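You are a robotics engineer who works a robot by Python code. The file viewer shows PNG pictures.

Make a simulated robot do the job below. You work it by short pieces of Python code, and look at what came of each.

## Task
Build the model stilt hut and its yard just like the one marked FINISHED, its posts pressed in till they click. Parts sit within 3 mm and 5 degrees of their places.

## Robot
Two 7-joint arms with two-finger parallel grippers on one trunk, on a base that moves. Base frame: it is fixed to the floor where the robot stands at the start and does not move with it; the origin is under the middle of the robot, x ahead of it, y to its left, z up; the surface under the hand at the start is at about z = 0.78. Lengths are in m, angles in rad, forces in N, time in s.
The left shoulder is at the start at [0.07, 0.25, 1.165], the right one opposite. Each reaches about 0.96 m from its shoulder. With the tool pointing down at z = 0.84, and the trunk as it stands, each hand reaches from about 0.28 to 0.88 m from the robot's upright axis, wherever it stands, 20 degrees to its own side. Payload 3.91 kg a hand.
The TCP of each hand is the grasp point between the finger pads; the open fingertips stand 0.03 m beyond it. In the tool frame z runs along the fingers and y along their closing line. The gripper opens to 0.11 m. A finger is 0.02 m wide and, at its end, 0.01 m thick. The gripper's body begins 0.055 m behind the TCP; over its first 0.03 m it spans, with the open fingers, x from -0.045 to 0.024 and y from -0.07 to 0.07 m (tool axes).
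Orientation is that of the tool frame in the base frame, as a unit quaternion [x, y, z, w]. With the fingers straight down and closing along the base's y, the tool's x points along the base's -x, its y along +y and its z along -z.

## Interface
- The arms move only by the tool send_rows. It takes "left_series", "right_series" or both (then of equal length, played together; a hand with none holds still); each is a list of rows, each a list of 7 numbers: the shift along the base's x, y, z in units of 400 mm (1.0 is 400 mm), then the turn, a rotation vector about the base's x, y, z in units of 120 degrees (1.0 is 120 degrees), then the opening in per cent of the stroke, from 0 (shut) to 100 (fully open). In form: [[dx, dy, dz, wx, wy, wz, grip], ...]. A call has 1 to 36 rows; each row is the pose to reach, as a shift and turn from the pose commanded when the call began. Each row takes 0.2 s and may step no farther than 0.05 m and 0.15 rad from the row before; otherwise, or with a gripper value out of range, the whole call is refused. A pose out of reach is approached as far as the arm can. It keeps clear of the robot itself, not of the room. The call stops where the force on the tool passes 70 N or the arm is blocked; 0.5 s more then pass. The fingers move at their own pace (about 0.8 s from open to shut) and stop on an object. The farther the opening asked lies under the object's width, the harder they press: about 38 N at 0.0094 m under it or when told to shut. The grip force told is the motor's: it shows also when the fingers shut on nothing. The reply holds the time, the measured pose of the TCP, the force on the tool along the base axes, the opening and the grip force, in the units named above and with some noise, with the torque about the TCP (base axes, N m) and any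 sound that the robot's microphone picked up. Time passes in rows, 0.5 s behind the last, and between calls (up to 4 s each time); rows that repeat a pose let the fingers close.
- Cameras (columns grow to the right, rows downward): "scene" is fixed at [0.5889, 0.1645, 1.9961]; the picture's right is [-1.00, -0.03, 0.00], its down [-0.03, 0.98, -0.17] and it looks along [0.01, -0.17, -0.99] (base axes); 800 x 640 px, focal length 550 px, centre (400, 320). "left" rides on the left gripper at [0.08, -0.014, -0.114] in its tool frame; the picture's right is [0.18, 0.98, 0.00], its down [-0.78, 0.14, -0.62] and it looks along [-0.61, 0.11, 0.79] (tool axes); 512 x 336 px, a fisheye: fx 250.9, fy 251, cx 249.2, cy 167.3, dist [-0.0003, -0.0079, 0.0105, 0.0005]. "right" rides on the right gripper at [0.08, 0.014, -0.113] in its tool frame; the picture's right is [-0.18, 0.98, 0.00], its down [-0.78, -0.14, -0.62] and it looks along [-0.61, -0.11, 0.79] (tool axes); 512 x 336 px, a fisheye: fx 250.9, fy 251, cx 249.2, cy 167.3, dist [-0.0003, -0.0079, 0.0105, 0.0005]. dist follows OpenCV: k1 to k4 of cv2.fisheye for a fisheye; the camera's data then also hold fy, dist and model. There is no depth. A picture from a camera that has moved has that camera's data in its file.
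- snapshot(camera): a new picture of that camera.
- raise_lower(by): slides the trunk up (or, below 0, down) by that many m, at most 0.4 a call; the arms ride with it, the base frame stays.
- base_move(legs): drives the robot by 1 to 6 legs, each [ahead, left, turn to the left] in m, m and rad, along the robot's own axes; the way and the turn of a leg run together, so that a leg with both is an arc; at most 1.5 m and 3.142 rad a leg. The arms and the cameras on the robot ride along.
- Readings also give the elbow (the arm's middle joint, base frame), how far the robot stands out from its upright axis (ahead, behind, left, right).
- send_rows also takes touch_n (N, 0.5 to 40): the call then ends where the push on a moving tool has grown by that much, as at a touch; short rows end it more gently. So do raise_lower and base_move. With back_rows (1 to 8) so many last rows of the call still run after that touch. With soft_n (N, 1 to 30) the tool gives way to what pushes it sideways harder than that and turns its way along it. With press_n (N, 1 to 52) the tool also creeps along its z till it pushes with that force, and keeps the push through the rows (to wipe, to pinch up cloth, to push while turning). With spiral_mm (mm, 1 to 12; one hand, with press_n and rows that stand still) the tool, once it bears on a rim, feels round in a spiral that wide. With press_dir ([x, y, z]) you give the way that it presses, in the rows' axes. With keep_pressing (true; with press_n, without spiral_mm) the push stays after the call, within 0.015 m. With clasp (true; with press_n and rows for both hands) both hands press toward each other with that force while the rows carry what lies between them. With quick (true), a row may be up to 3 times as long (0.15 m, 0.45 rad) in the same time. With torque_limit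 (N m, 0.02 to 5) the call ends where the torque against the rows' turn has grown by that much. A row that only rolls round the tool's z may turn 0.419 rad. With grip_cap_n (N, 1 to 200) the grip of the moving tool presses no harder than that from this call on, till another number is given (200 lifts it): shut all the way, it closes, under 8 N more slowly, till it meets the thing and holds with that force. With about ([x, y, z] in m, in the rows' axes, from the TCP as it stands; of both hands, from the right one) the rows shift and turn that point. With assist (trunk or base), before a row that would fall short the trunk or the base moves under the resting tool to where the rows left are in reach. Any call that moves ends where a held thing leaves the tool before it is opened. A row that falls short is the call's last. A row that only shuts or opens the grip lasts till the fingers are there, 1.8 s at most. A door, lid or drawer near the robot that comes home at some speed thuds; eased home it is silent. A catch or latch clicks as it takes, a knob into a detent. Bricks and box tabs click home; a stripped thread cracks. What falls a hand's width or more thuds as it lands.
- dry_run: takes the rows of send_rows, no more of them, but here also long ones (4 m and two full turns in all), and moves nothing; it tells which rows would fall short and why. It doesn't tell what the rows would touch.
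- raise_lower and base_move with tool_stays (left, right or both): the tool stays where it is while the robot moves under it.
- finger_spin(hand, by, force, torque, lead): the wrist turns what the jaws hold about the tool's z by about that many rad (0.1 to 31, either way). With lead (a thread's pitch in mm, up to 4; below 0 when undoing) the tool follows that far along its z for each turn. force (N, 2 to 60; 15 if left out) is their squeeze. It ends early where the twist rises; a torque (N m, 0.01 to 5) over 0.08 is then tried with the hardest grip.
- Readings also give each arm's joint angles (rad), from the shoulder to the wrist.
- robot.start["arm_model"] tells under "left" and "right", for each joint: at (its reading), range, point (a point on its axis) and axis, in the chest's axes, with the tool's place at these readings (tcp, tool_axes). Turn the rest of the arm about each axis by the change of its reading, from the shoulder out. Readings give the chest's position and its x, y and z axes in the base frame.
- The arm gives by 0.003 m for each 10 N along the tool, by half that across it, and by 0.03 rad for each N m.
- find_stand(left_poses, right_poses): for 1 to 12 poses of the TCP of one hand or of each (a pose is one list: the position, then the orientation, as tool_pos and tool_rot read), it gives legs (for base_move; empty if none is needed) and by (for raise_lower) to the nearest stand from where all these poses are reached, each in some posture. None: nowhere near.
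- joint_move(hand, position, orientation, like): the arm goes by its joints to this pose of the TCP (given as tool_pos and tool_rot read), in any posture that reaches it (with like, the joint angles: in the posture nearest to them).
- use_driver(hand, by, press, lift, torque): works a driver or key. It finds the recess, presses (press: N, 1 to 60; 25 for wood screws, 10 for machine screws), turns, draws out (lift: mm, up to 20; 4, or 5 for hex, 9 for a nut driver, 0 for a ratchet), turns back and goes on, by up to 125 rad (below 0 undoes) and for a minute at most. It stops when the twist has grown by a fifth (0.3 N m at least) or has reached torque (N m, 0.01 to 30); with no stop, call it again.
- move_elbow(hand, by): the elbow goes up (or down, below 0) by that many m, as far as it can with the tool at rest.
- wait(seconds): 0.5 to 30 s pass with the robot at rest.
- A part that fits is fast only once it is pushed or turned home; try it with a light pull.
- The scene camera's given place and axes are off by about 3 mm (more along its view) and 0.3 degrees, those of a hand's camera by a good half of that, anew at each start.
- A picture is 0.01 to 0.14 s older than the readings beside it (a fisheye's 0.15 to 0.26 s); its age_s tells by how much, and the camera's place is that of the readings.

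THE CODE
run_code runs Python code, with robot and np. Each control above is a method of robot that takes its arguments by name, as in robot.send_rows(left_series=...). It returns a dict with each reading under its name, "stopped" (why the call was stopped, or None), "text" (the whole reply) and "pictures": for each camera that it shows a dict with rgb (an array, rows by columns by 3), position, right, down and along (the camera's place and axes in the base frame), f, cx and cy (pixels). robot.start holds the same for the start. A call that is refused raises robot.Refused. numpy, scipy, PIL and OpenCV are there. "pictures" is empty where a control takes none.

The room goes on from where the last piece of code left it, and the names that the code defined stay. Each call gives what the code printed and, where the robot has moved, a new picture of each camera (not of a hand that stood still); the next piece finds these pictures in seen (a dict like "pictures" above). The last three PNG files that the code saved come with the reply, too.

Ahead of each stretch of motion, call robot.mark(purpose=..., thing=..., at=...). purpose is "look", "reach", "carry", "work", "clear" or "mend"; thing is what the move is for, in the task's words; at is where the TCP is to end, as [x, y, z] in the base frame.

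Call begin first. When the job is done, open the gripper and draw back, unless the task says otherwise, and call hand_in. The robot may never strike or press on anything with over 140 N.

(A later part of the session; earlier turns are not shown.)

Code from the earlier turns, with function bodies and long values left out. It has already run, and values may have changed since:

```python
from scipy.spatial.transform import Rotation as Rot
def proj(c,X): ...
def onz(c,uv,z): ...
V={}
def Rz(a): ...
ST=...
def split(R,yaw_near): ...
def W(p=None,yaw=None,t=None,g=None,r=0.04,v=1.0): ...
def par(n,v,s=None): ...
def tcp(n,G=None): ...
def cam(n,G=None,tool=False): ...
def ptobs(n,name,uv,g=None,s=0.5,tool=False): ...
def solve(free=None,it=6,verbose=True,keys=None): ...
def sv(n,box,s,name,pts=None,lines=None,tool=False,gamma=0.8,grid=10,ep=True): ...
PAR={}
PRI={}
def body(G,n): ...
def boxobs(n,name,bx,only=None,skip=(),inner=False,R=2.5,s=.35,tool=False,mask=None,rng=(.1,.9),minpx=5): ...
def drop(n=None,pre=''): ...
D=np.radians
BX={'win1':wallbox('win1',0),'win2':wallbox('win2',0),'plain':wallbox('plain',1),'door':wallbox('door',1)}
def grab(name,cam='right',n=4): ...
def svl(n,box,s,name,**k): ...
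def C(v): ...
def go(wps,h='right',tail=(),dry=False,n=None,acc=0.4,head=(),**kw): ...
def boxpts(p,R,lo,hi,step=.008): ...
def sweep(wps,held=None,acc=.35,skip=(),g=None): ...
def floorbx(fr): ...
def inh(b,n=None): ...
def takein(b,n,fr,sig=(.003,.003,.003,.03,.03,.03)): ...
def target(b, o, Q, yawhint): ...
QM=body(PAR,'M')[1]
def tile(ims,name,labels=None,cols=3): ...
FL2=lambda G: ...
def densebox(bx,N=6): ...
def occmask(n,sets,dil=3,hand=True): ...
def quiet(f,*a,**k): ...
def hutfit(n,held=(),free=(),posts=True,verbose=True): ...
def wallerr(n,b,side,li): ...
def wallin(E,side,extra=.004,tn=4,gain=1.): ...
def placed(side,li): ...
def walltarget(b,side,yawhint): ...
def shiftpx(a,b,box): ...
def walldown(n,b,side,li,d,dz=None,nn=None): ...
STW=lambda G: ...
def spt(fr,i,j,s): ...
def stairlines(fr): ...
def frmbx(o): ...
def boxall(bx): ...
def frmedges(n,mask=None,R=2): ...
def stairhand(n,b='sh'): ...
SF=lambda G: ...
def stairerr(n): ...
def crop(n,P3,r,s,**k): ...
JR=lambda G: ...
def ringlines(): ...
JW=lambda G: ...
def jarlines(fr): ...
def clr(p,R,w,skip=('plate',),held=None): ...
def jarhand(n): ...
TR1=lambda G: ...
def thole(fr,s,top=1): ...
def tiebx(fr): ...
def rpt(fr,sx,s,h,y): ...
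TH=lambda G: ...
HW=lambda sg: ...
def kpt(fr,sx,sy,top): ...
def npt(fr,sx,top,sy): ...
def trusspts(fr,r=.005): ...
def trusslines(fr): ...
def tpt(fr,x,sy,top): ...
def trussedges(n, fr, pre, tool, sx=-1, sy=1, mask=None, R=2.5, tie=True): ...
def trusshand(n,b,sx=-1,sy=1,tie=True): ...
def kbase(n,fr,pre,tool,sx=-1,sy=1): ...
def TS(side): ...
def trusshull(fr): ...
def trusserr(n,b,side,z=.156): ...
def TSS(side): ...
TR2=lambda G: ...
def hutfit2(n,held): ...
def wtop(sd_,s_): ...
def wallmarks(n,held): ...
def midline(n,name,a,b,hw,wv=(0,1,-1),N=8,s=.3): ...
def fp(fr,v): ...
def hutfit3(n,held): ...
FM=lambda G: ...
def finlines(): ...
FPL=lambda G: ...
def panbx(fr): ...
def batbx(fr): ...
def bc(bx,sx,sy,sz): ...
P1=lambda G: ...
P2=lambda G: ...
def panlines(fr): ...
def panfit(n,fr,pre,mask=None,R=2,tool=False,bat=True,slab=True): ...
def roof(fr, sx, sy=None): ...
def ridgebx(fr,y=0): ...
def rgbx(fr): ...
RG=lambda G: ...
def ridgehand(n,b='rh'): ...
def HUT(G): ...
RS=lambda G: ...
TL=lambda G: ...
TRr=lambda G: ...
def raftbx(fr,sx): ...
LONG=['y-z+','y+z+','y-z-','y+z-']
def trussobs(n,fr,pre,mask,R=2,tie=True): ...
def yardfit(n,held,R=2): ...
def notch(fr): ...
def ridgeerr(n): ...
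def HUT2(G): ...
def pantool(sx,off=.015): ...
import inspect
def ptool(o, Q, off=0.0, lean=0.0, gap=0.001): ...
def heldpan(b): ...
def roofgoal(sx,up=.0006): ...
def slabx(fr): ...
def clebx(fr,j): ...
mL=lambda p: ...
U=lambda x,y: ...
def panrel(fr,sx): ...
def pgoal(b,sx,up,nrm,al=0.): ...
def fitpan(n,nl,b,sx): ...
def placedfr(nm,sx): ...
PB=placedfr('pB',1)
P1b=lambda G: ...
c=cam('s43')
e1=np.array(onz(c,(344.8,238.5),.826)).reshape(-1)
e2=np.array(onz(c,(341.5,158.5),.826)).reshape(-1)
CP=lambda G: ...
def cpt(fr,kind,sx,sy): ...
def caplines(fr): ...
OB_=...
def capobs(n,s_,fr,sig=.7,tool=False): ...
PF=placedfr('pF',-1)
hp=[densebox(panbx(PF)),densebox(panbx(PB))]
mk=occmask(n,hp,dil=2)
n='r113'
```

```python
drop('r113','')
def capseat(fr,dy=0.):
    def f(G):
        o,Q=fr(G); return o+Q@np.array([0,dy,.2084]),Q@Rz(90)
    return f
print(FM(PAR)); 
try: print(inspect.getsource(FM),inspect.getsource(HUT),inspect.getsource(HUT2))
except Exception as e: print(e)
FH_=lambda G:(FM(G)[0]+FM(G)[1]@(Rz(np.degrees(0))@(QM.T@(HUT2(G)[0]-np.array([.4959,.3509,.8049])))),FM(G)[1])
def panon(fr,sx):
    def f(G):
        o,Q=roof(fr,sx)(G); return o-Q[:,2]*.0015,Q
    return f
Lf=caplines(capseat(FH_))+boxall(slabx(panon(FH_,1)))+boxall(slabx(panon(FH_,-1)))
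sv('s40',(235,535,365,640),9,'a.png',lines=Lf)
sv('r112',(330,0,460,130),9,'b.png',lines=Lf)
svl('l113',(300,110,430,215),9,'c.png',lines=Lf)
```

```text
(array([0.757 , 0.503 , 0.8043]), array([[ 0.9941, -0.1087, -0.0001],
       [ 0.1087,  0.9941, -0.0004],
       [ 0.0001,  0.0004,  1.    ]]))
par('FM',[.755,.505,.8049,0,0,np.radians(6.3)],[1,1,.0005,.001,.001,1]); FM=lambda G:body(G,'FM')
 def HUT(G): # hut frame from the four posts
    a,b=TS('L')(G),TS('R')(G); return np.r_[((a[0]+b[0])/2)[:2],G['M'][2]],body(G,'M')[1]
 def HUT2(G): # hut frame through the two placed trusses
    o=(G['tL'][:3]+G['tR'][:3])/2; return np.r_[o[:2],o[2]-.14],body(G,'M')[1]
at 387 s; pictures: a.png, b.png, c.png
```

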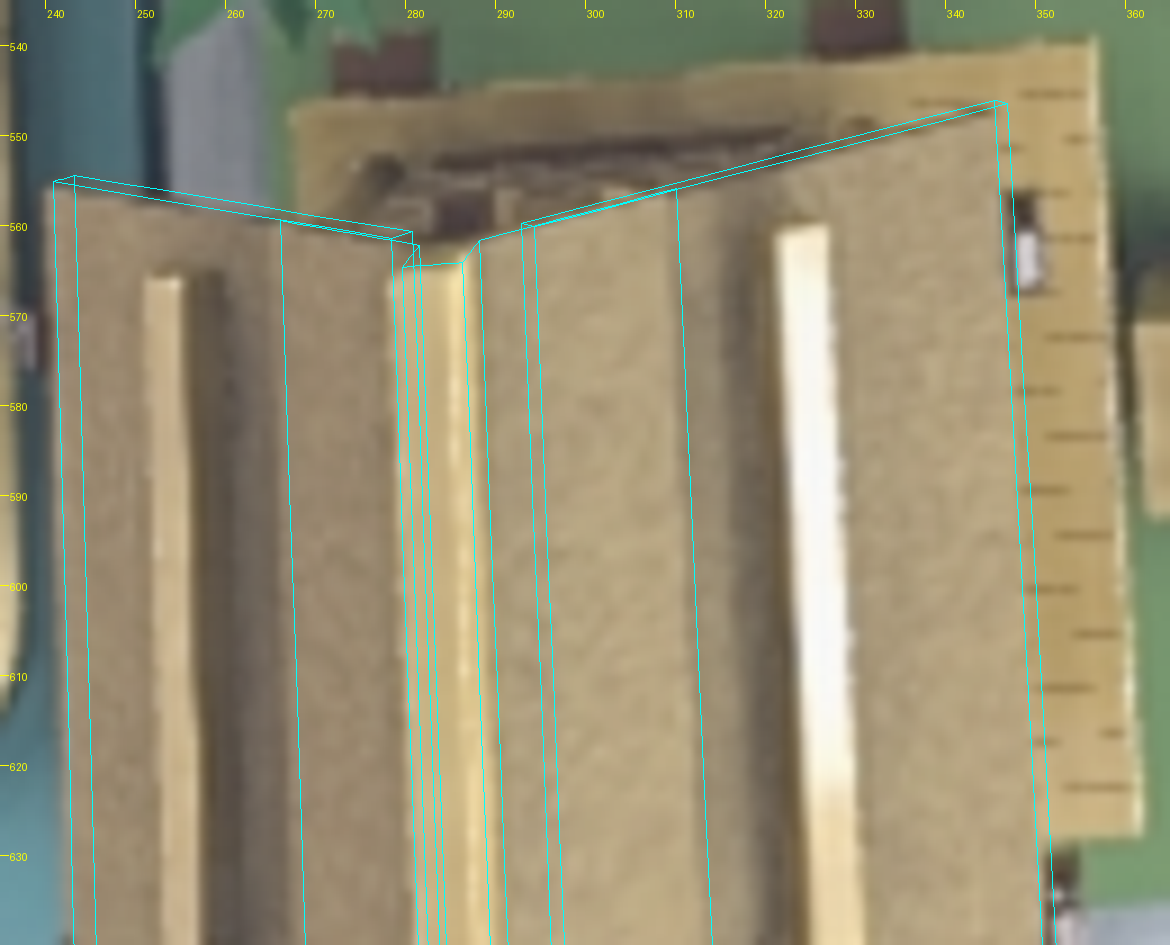

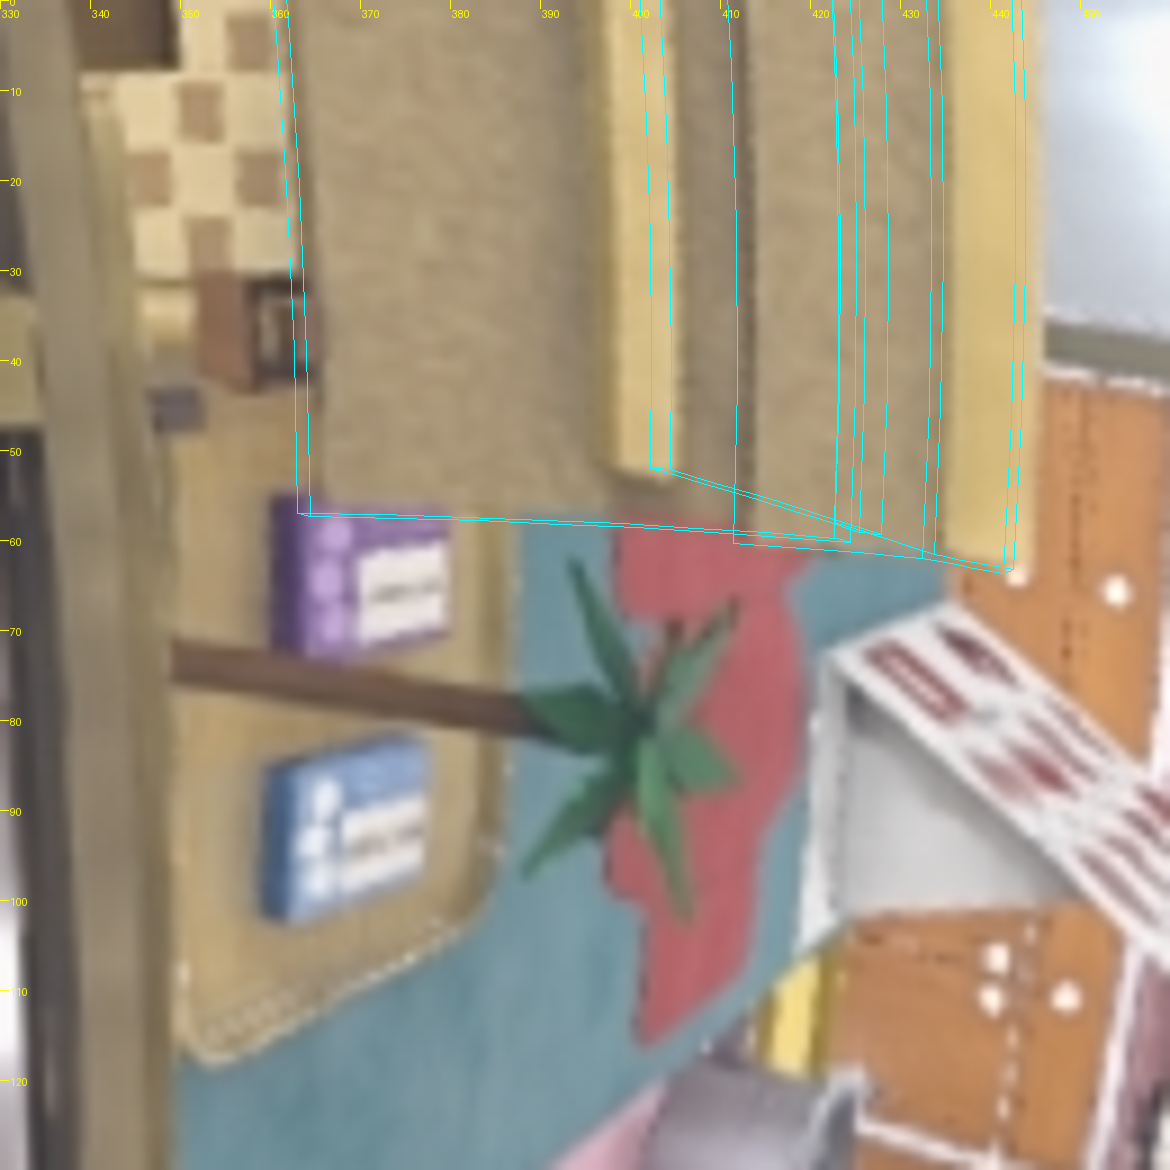

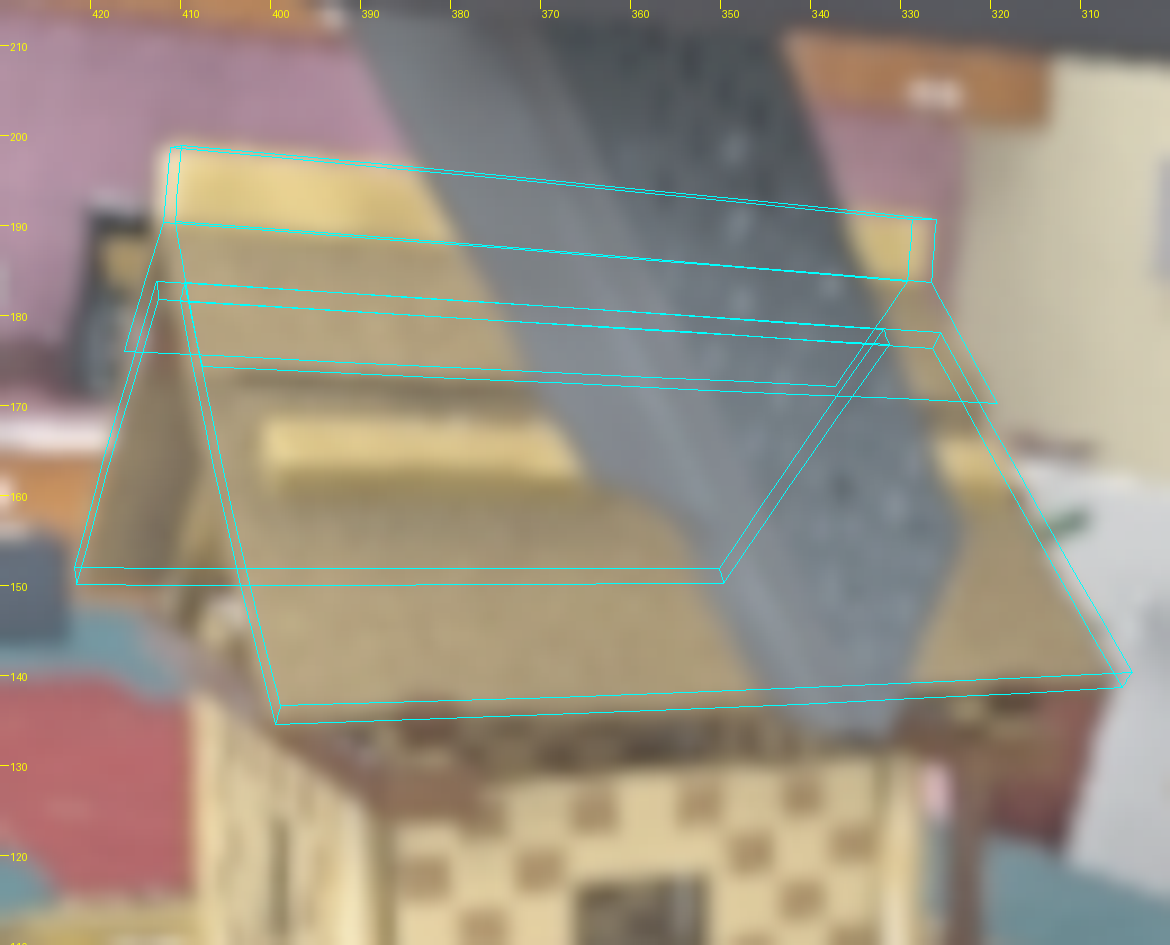

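```python
def ctool(o,Q,off=.016,gap=.0012):
    R=np.c_[Q[:,0],-Q[:,1],-Q[:,2]]; return o+Q@np.array([off,0,PAR['cpd'][4]+gap+.03]),R
pk,Rk=ctool(*CP(PAR)); yk,tk=split(Rk,-80); tk=tk*0; print(pk,yk)
p=ST['right']['p']; t0=ST['right']['t']
wps=[W([.44,.18,1.07],yaw=-79,t=t0*.6,r=.08),W(pk+[-.025,.04,.11],yaw=yk,t=tk,r=.06),W(pk+[0,0,.024],v=.7)]
sweep(wps,skip=('cap',)); rr=go(wps,dry=True); assert 'every row' in rr['text']
```

```text
[ 0.7274 -0.2916  0.8416] -84.7308142203145
21 rows; nearest: [((0.031, 0), ('hand', 'panF')), ((0.046, 2), ('hand', 'trussR'))]
20 rows: every row is in reach
at 387 s; pictures: scene
```

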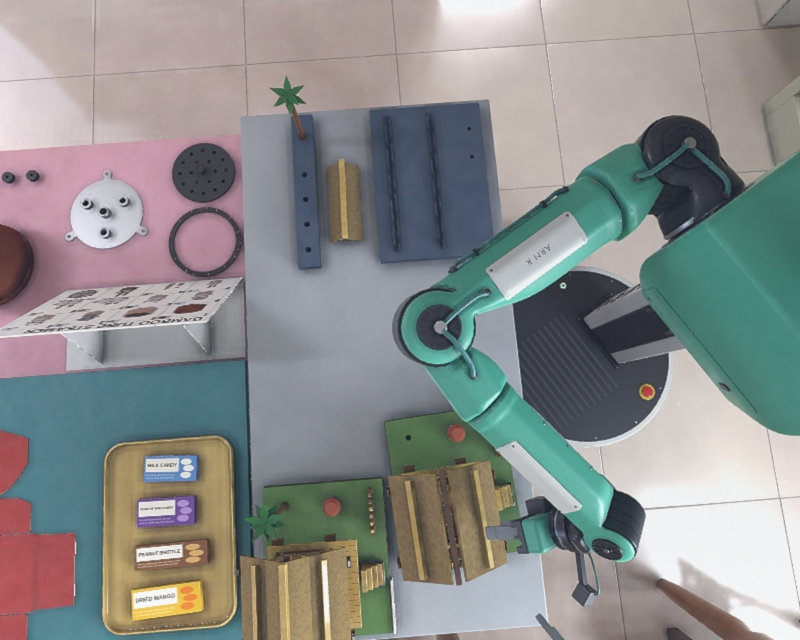

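```python
robot.mark(purpose='reach',thing='ridge cap',at=[float(x) for x in pk])
r=go(wps)
grab('r114','right'); grab('s44','scene')
sv('r114',(120,0,380,210),5,'a.png',lines=caplines(CP))
sv('s44',(380,450,530,600),7,'c.png',lines=boxall(slabx(panon(HUT2,1)))+boxall(slabx(panon(HUT2,-1))))
```

```text
grip [26, 26, 26, 26, 26, 26, 26, 26, 26, 26, 26, 26, 26, 26, 26, 26, 26, 26, 26, 26]
t 392.3 stop: None | est [ 0.7274 -0.2916  0.8656] -84.73 read [ 0.7271 -0.2904  0.8662] yaw -84.89 tilt [-0.25  0.23] 
    F [-1.2, 0.4, -0.2] Tq [0.01, -0.04, 0.03] w 0.0281 gf 0.0 q [1.189, 1.553, -1.752, 1.646, -1.627, 1.014, -0.892] elb [0.4874, -0.4935, 1.2536]
at 392 s; pictures: scene, right, a.png, c.png
```

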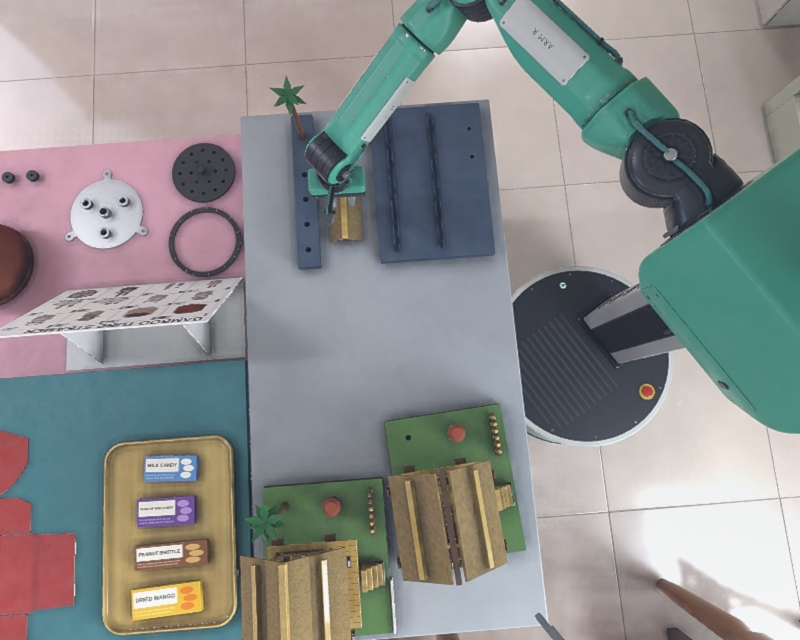

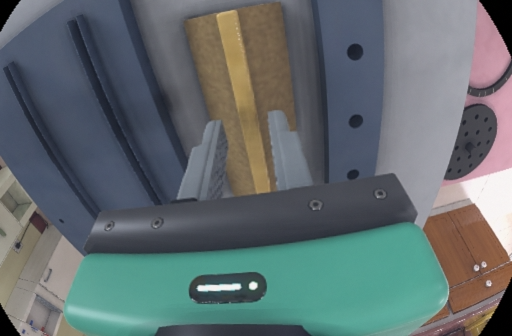

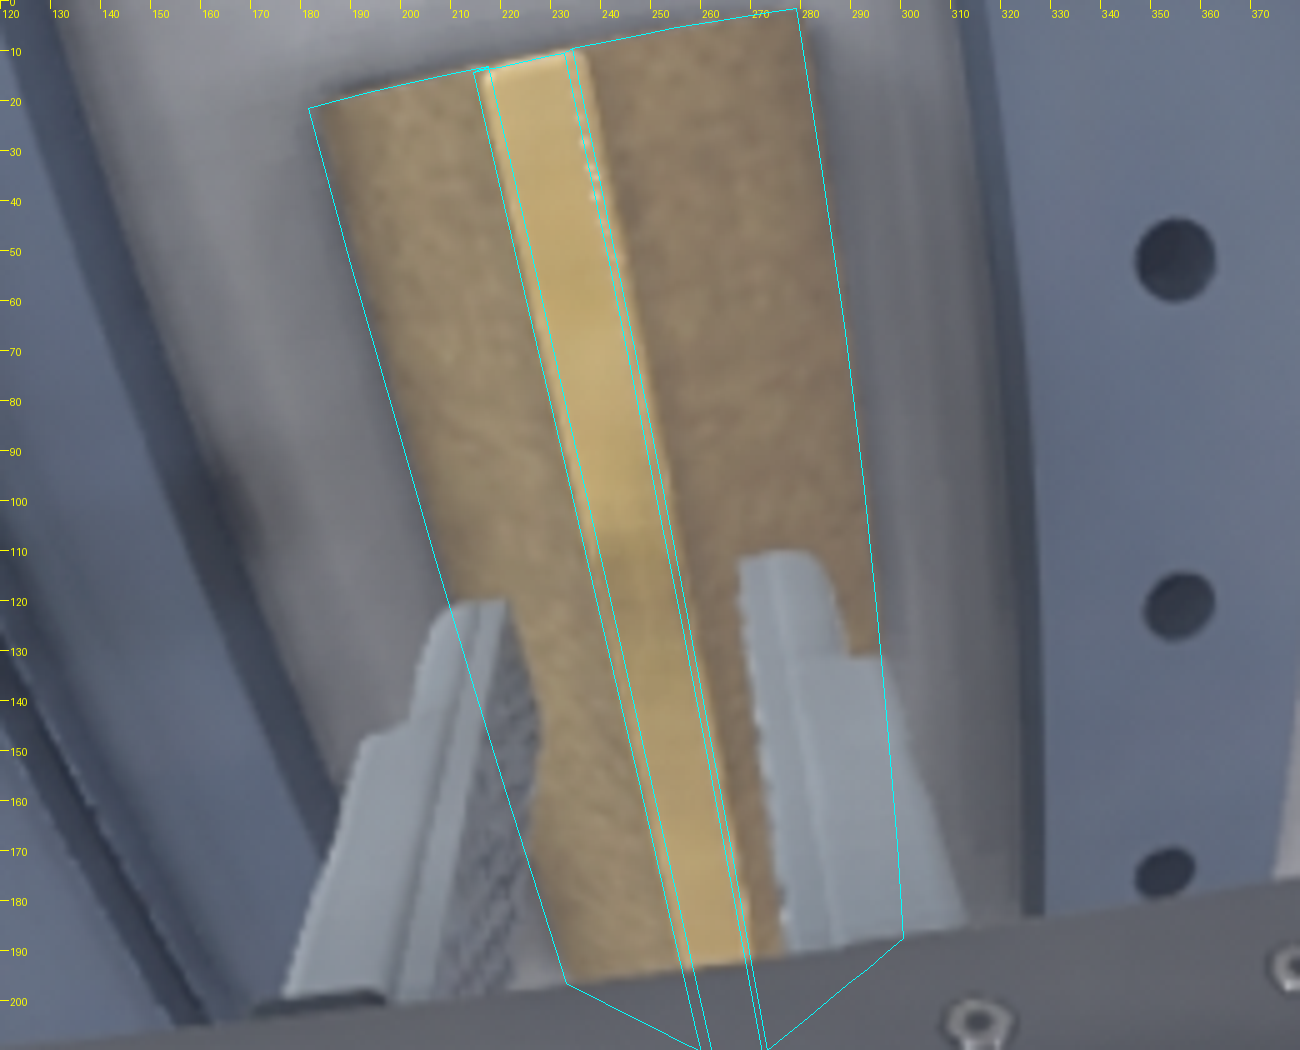

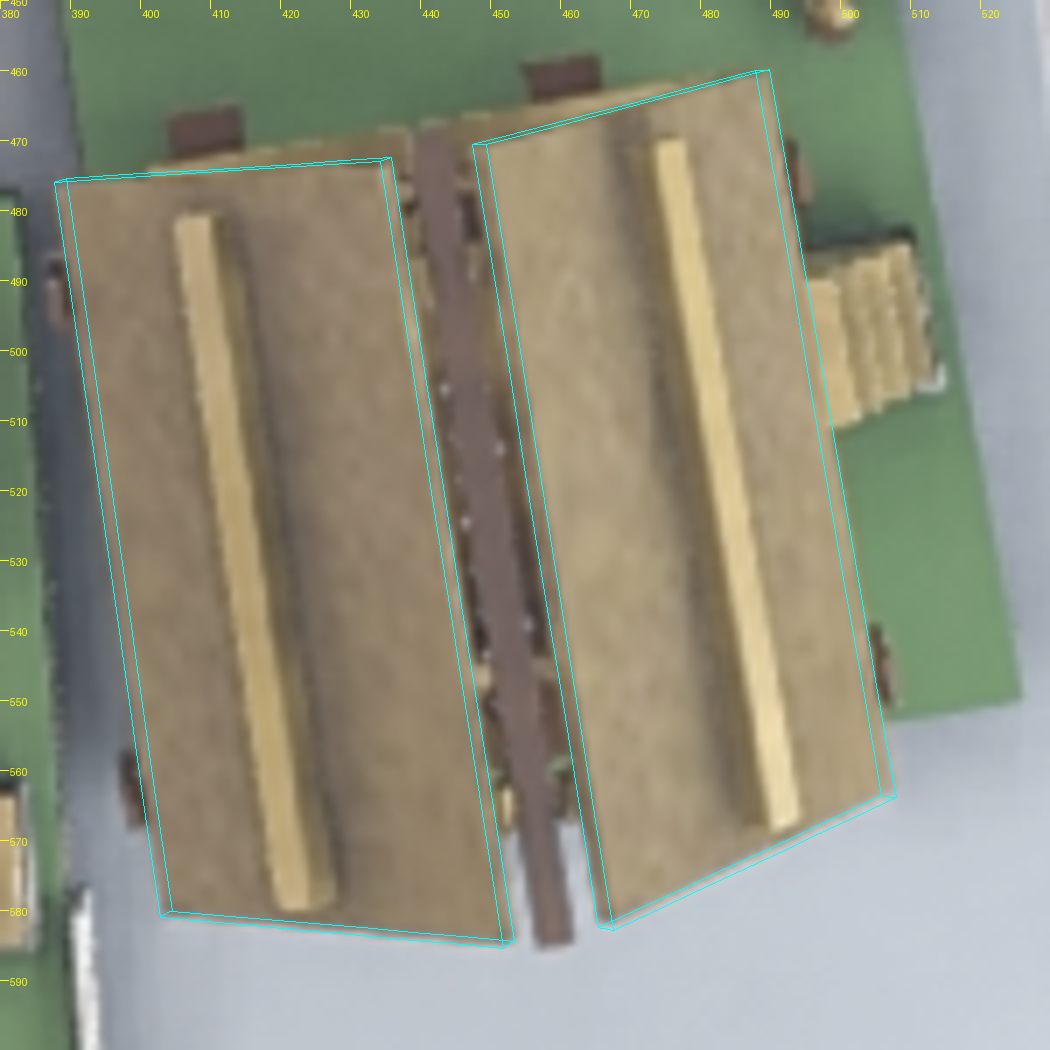

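```python
def ribbx(fr): return lambda G:(*fr(G),np.array([-G['cpd'][0],-G['cpd'][3],G['cpd'][4]]),np.array([G['cpd'][0],G['cpd'][3],G['cpd'][5]]))
def wingbx(fr,sy):
    def f(G):
        o,Q=fr(G); L,w,zw,rw,zb,zt=G['cpd']; a=np.array([0,sy*rw,zb]); b=np.array([0,sy*w,zw]); l=np.linalg.norm(b-a); ey=(b-a)/l*sy; ex=np.array([1.,0,0])
        return o+Q@(a+b)/2,Q@np.c_[ex,ey,np.cross(ex,ey)],np.array([-L,-l/2,-.0038]),np.array([L,l/2,0])
    return f
def capfit(n,fr,R=2,tool=False,mask=None):
    m=mask or occmask(n,[])
    quiet(boxobs,n,'rib',ribbx(fr),only=['y+z+','y-z+','x+z+'],R=R,mask=m,tool=tool,rng=(.05,.95),s=.45)
    for sy in(1,-1): quiet(boxobs,n,f'wing{sy}',wingbx(fr,sy),only=['y+z+' if sy>0 else 'y-z+','x+z+'],R=R,mask=m,tool=tool,rng=(.08,.92),s=.45)
n='r114'
capobs(n,'W++ 185 20,W+- 281.5 2,R++ 216 14.3,R+- 236.5 10',CP,1.); solve(free=['T:'+n])
for R_ in(2,1.5):
    capfit(n,CP,R_); solve(free=['T:'+n,'cap','cpd'])
p,R=tcp(n); o,Q=CP(PAR); print(PAR['cpd'],p,ST['right']['p'],(Q.T@(p+R@np.array([0,0,.03])-o)).round(4),np.degrees(Rot.from_matrix(Q.T@R@np.diag([1,-1,-1])).as_rotvec()))
sv(n,(160,0,320,210),6,'a.png',lines=caplines(CP))
```

```text
factors 4 rms 0.91 worst []
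factors 67 rms 1.05 worst [(('s43', 'capR++'), 3.3), (('s43', 'capR+-'), 3.0), (('r89', 'capB+-'), 2.5), (('r58', 'capR+-'), 2.1), (('r58', 'capR++'), 1.9), (('r13', 'capR++'), 1.9)]
factors 67 rms 1.05 worst [(('s43', 'capR++'), 3.3), (('s43', 'capR+-'), 3.0), (('r89', 'capB+-'), 2.5), (('r58', 'capR+-'), 2.1), (('r58', 'capR++'), 1.9), (('r13', 'capR++'), 1.9)]
[0.0917 0.0368 0.0028 0.0059 0.0301 0.0446] [ 0.7263 -0.2909  0.8651] [ 0.7274 -0.2916  0.8656] [0.0167 0.0012 0.0544] [ 0.2601  0.063  -0.1169]
at 392 s; pictures: a.png
```

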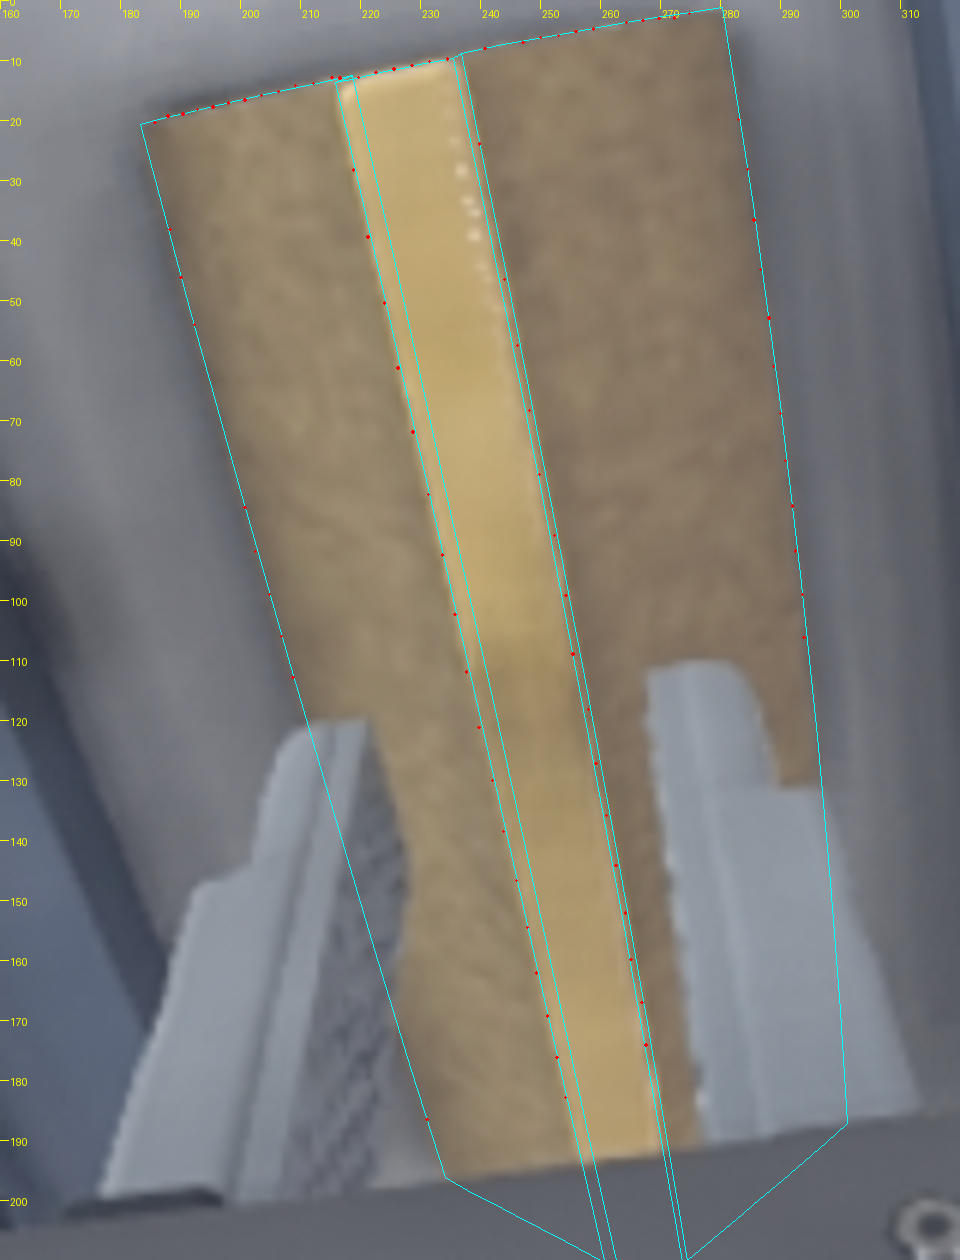

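```python
p=ST['right']['p']
r=go([W(p+[0.0006,0,-.0228],g=23,v=.28)],tail=[0,0],acc=.3)
grab('r115','right'); n='r115'
takein('hc',n,CP,sig=(.002,.002,.002,.008,.008,.02))
for R_ in(3,1.5):
    capfit(n,inh('hc'),R_,tool=True); solve(free=['hc'])
print(PAR['hc'])
sv(n,(160,0,320,210),6,'a.png',lines=caplines(inh('hc',n)))
```

```text
grip [25, 24, 23, 0, 0]
t 393.9 stop: None | est [ 0.728  -0.2916  0.8428] -84.73 read [ 0.7276 -0.2905  0.8424] yaw -85.06 tilt [-0.26  0.39] 
    F [0.0, -0.5, 0.2] Tq [0.03, -0.02, 0.04] w 0.0111 gf 37.9 q [1.152, 1.52, -1.768, 1.607, -1.62, 0.963, -0.895] elb [0.4944, -0.4864, 1.2502]
hc [-0.0164  0.0004  0.0612 -0.0085  0.0014 -0.0052] [[1.0, -0.0, -0.0], [-0.0, -1.0, -0.0], [-0.0, 0.0, -1.0]]
factors 7 rms 1.20 worst [(('r115', 'rib:y-z+'), 3.0)]
factors 7 rms 1.07 worst [(('r115', 'rib:y-z+'), 2.7)]
[-0.0169  0.0005  0.0613 -0.0036 -0.0019 -0.0022]
at 394 s; pictures: scene, right, a.png
```

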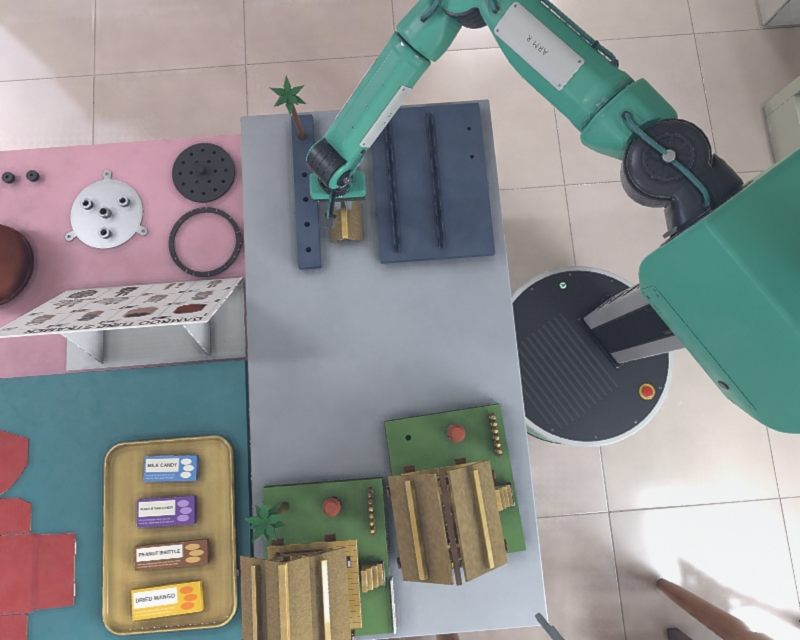

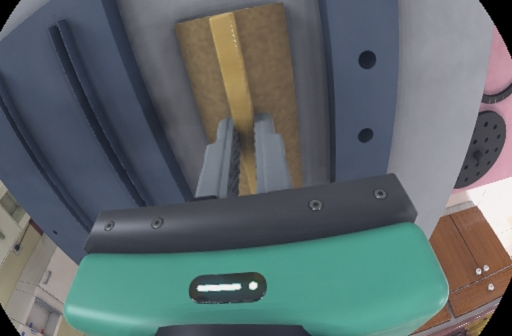

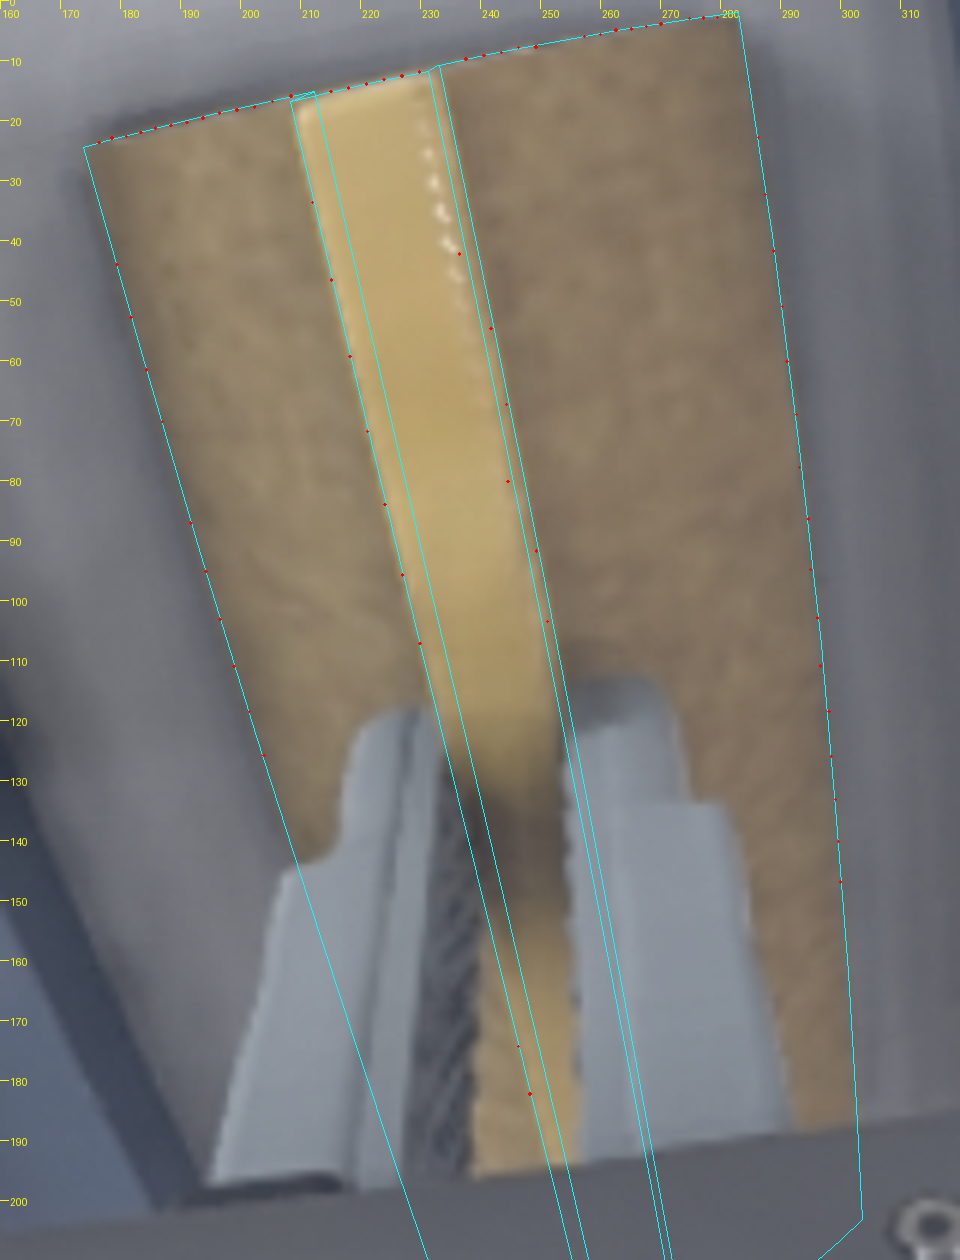

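```python
def heldcap(b):
    fr=inh(b); return np.vstack([boxpts(*bx(PAR)) for bx in(ribbx(fr),wingbx(fr,1),wingbx(fr,-1))])
HC=heldcap('hc'); pt,yt,tt=target('hc',*capseat(HUT2)(PAR),-80); print(pt,yt,tt)
p=ST['right']['p']; ey=HUT2(PAR)[1][:,1]
wps=[W(p+[0,0,.05],r=.03,v=.35),W([.64,-.08,.96],r=.1,v=.75),W(pt-ey*.2+[0,0,.04],yaw=yt,t=tt,r=.06,v=.75),W(pt+[0,0,.038],r=.02,v=.7),W(pt+[0,0,.016],v=.35)]
sweep(wps,HC,acc=.15,skip=('cap',)); rr=go(wps,dry=True,acc=.15,tail=[0])
assert 'every row' in rr['text']
```

```text
[0.4925 0.3675 1.0754] -79.66678355957595 [0.0013 0.0039 0.    ]
29 rows; nearest: [((0.012, 28), ('held', 'panB')), ((0.012, 28), ('held', 'panF')), ((0.018, 28), ('held', 'trussL')), ((0.018, 28), ('held', 'trussR')), ((0.026, 28), ('held', 'ridge')), ((0.029, 28), ('hand', 'panB')), ((0.03, 28), ('hand', 'panF')), ((0.037, 28), ('hand', 'ridge'))]
30 rows: every row is in reach
at 394 s; pictures: scene
```

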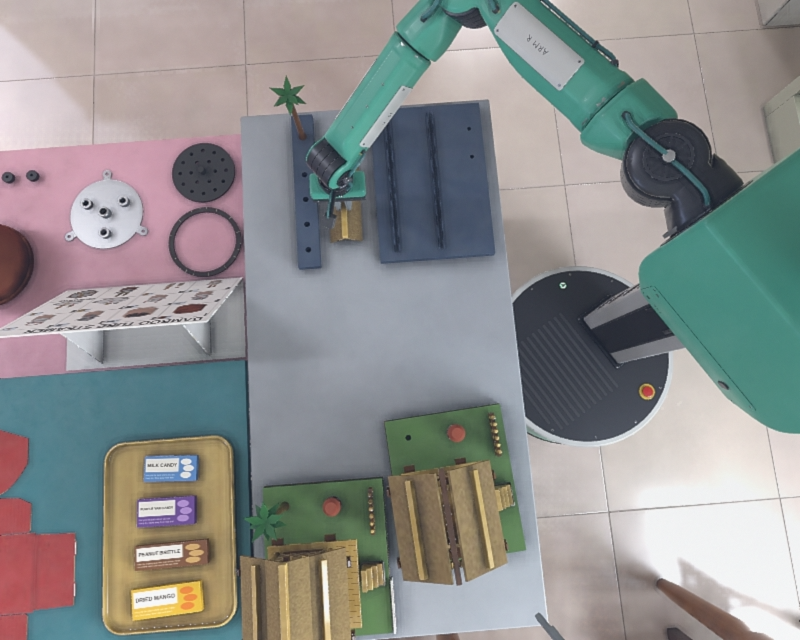

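```python
robot.mark(purpose='carry',thing='ridge cap',at=[float(x) for x in pt])
r=go(wps,acc=.15,tail=[0])
grab('r116','right'); grab('l116','left',8)
sv('r116',(100,0,400,210),4.4,'a.png',lines=caplines(inh('hc','r116'))+boxall(slabx(panon(HUT2,1)))+boxall(slabx(panon(HUT2,-1))))
svl('l116',(150,105,310,215),8,'b.png')
```

```text
grip [0, 0, 0, 0, 0, 0, 0, 0, 0, 0, 0, 0, 0, 0, 0, 0, 0, 0, 0, 0, 0, 0, 0, 0, 0, 0, 0, 0, 0, 0]
t 401.1 stop: None | est [0.4925 0.3675 1.0914] -79.67 read [0.4912 0.368  1.0919] yaw -79.77 tilt [-0.04  0.48] 
    F [-0.4, 0.5, -0.7] Tq [0.02, 0.03, 0.01] w 0.0111 gf 38.7 q [1.553, 0.199, -1.51, 1.395, -1.593, 1.621, 0.105] elb [0.5748, 0.0031, 1.2661]
at 401 s; pictures: scene, right, a.png, b.png
```

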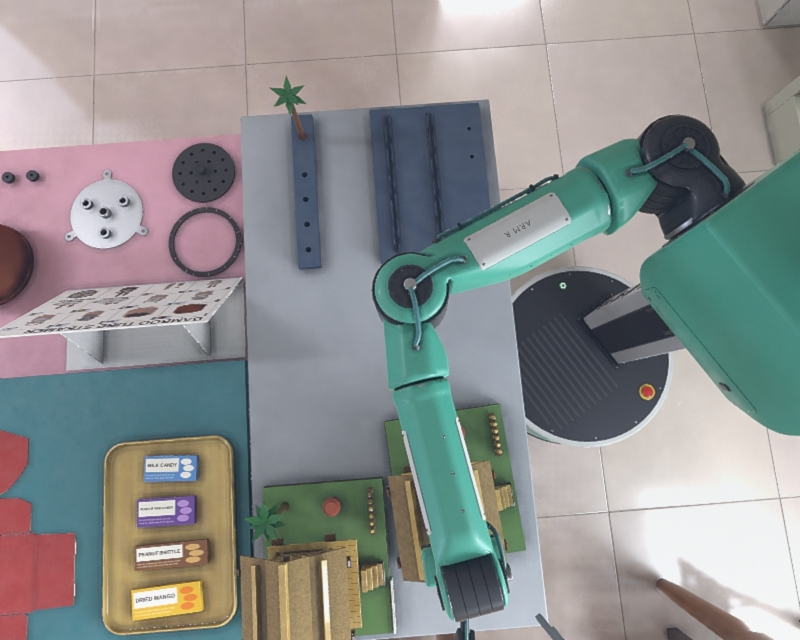

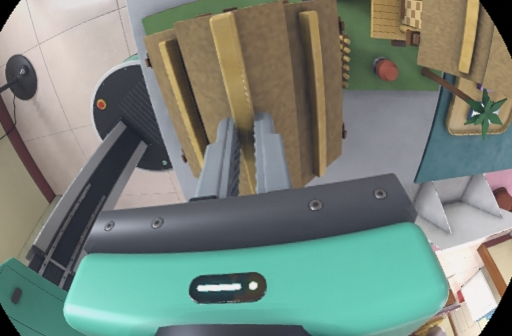

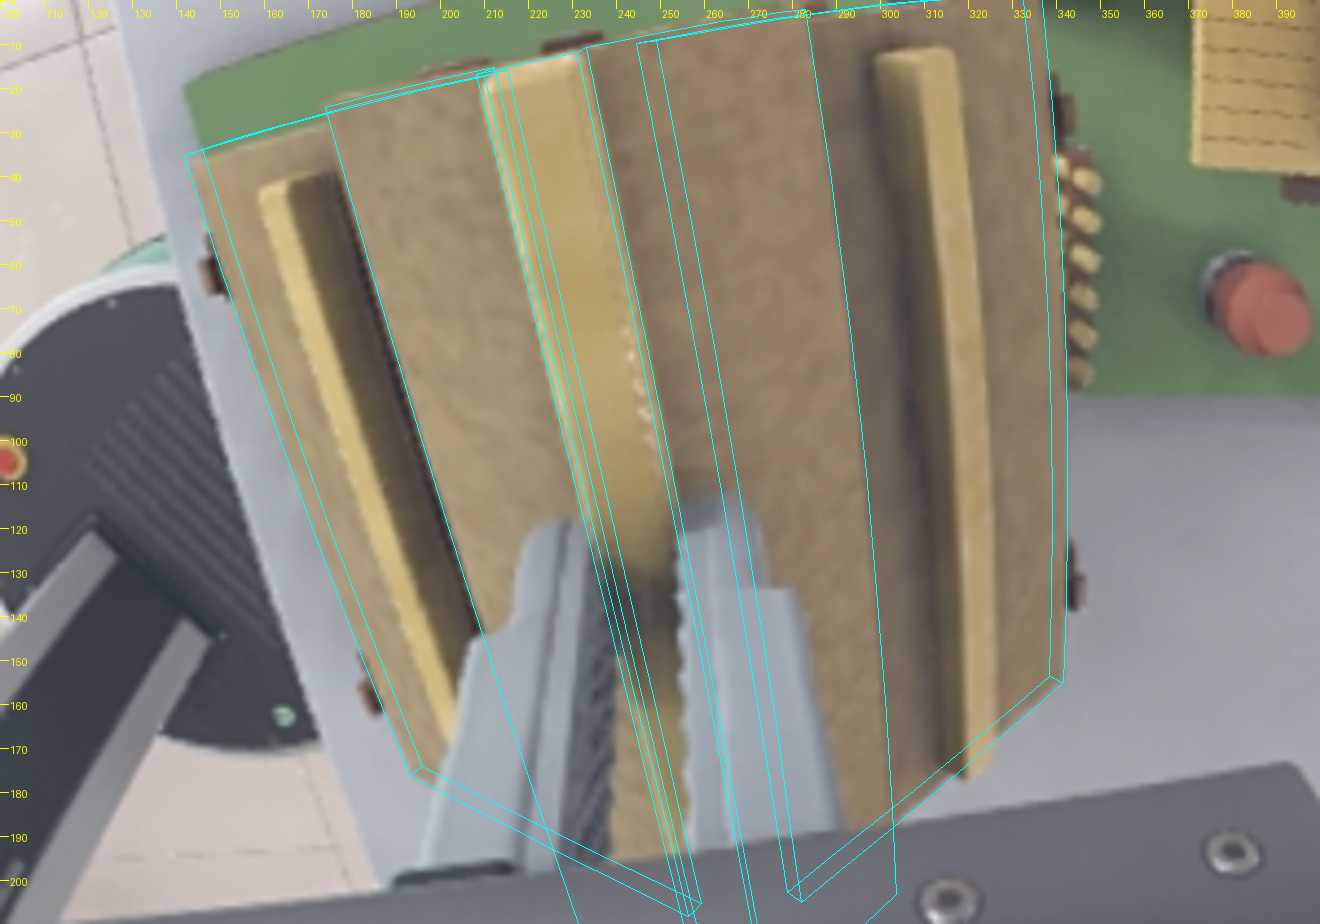

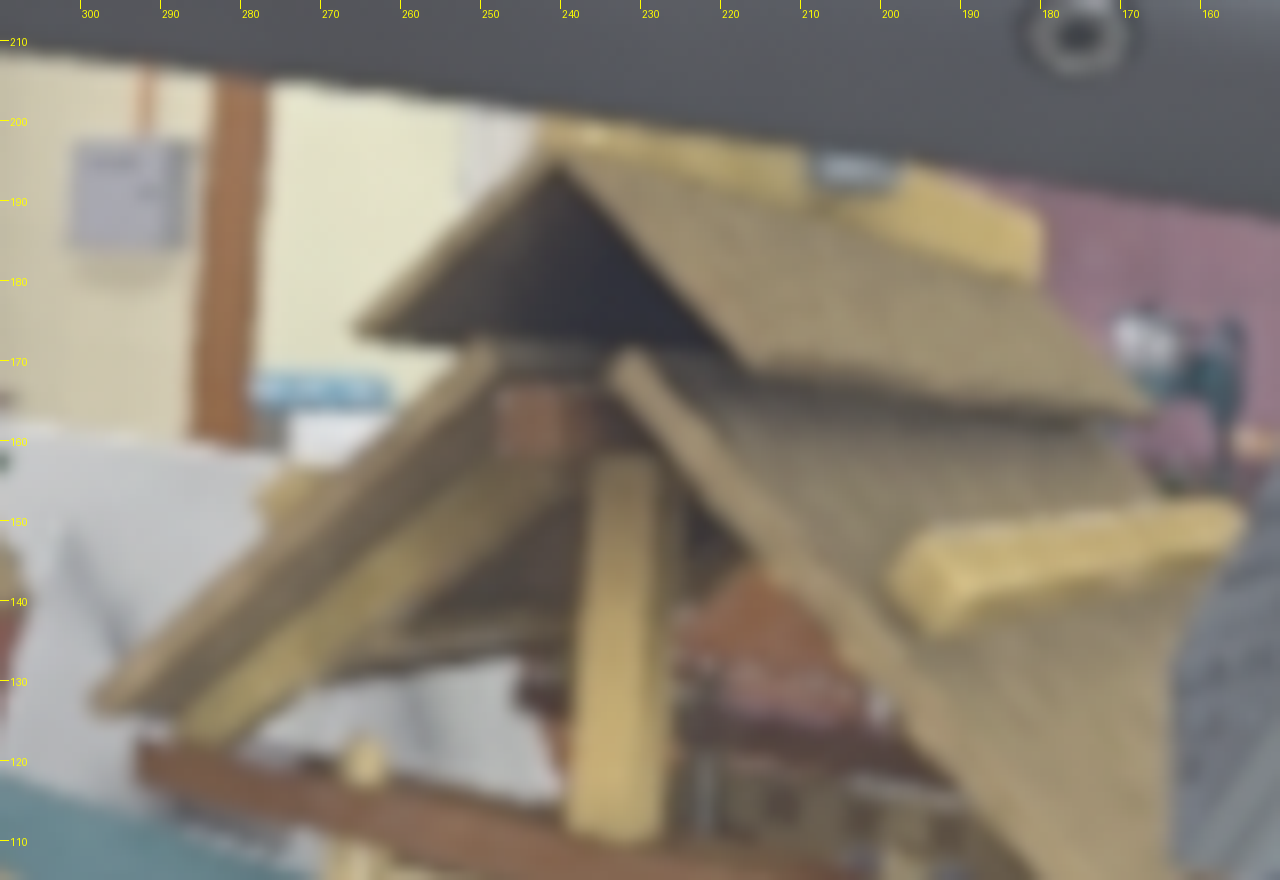

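```python
n='r116'; PAR['pF']=np.array([-.001,0,.0016,0,0,0.]); PRI['pF']=(PAR['pF'].copy(),np.array([.001,.0006,.0006,.004,.004,.004]))
HCn=inh('hc',n); hc=[np.array([q for l in caplines(HCn) for q in l])]; mk=occmask(n,hc,dil=2)
def caprel(fr):
    o,Q=fr(PAR); ot,Qt=capseat(HUT2)(PAR); print('cap rel. seat [along, across(+front), up] mm',(Qt.T@(o-ot)*1e3).round(1),'rot',np.degrees(Rot.from_matrix(Qt.T@Q).as_rotvec()).round(2))
def fitroof(n,mk,hc):
    for R_ in(2.5,1.5):
        panfit(n,PB,'pB',mask=mk,R=R_); panfit(n,PF,'pF',mask=mk,R=R_)
        quiet(boxobs,n,'plate',BX['plate'],only=['x-z+','x+z+','y-z+','y+z+'],R=R_,rng=(.03,.97),mask=occmask(n,hc+[densebox(panbx(PB)),densebox(panbx(PF)),densebox(floorbx(FL2))]+trusshull(TL)+trusshull(TRr)))
        solve(free=['T:'+n,'pF'])
quiet(boxobs,n,'rib',ribbx(inh('hc')),only=['y+z+','x+z+'],R=1.5,mask=occmask(n,[]),tool=True,rng=(.05,.95),s=.45); h0=PAR['hc'].copy(); solve(free=['hc']); print(PAR['hc']-h0)
fitroof(n,mk,hc); print(tcp(n)[0],ST['right']['p']); caprel(HCn); panrel(PF,-1)
sv(n,(130,0,360,200),5.5,'a.png',lines=caplines(HCn)+panlines(PB)+panlines(PF))
PAR['T:l116']=PAR['T:l116']+(PAR['T:l103']-np.r_[V['l103']['tp'],0,0,0])
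svl('l116',(150,105,310,215),8,'b.png',lines=caplines(HCn)+boxall(slabx(PB))+boxall(slabx(PF)))
```

```text
factors 9 rms 1.01 worst [(('r115', 'rib:y-z+'), 2.6)]
[-0.      0.0001 -0.      0.0006 -0.0027 -0.0017]
factors 14 rms 1.51 worst [(('r116', 'pBb:y+z-'), 2.7), (('r116', 'pBs:x+z-'), 2.6), (('r116', 'pBb:x-y+'), 2.5), (('r116', 'pBb:x+z-'), 1.5)]
factors 18 rms 1.54 worst [(('r116', 'pFb:y+z+'), 2.4), (('r116', 'pBs:x+z-'), 2.3), (('r116', 'pFb:x+z-'), 2.2), (('r116', 'pBb:y+z-'), 2.1), (('r116', 'pBb:x-y+'), 2.0), (('r116', 'pFb:y-z-'), 1.8)]
[0.4904 0.3686 1.0932] [0.4925 0.3675 1.0914]
cap rel. seat [along, across(+front), up] mm [ 1.2  2.  18. ] rot [ 0.16  0.43 -0.02]
slab underside centre rel. to place [along ridge, y, normal] mm [-2.1 -0.   2.3] rot deg [ 0.08 -0.13 -0.12]
at 401 s; pictures: a.png, b.png
```

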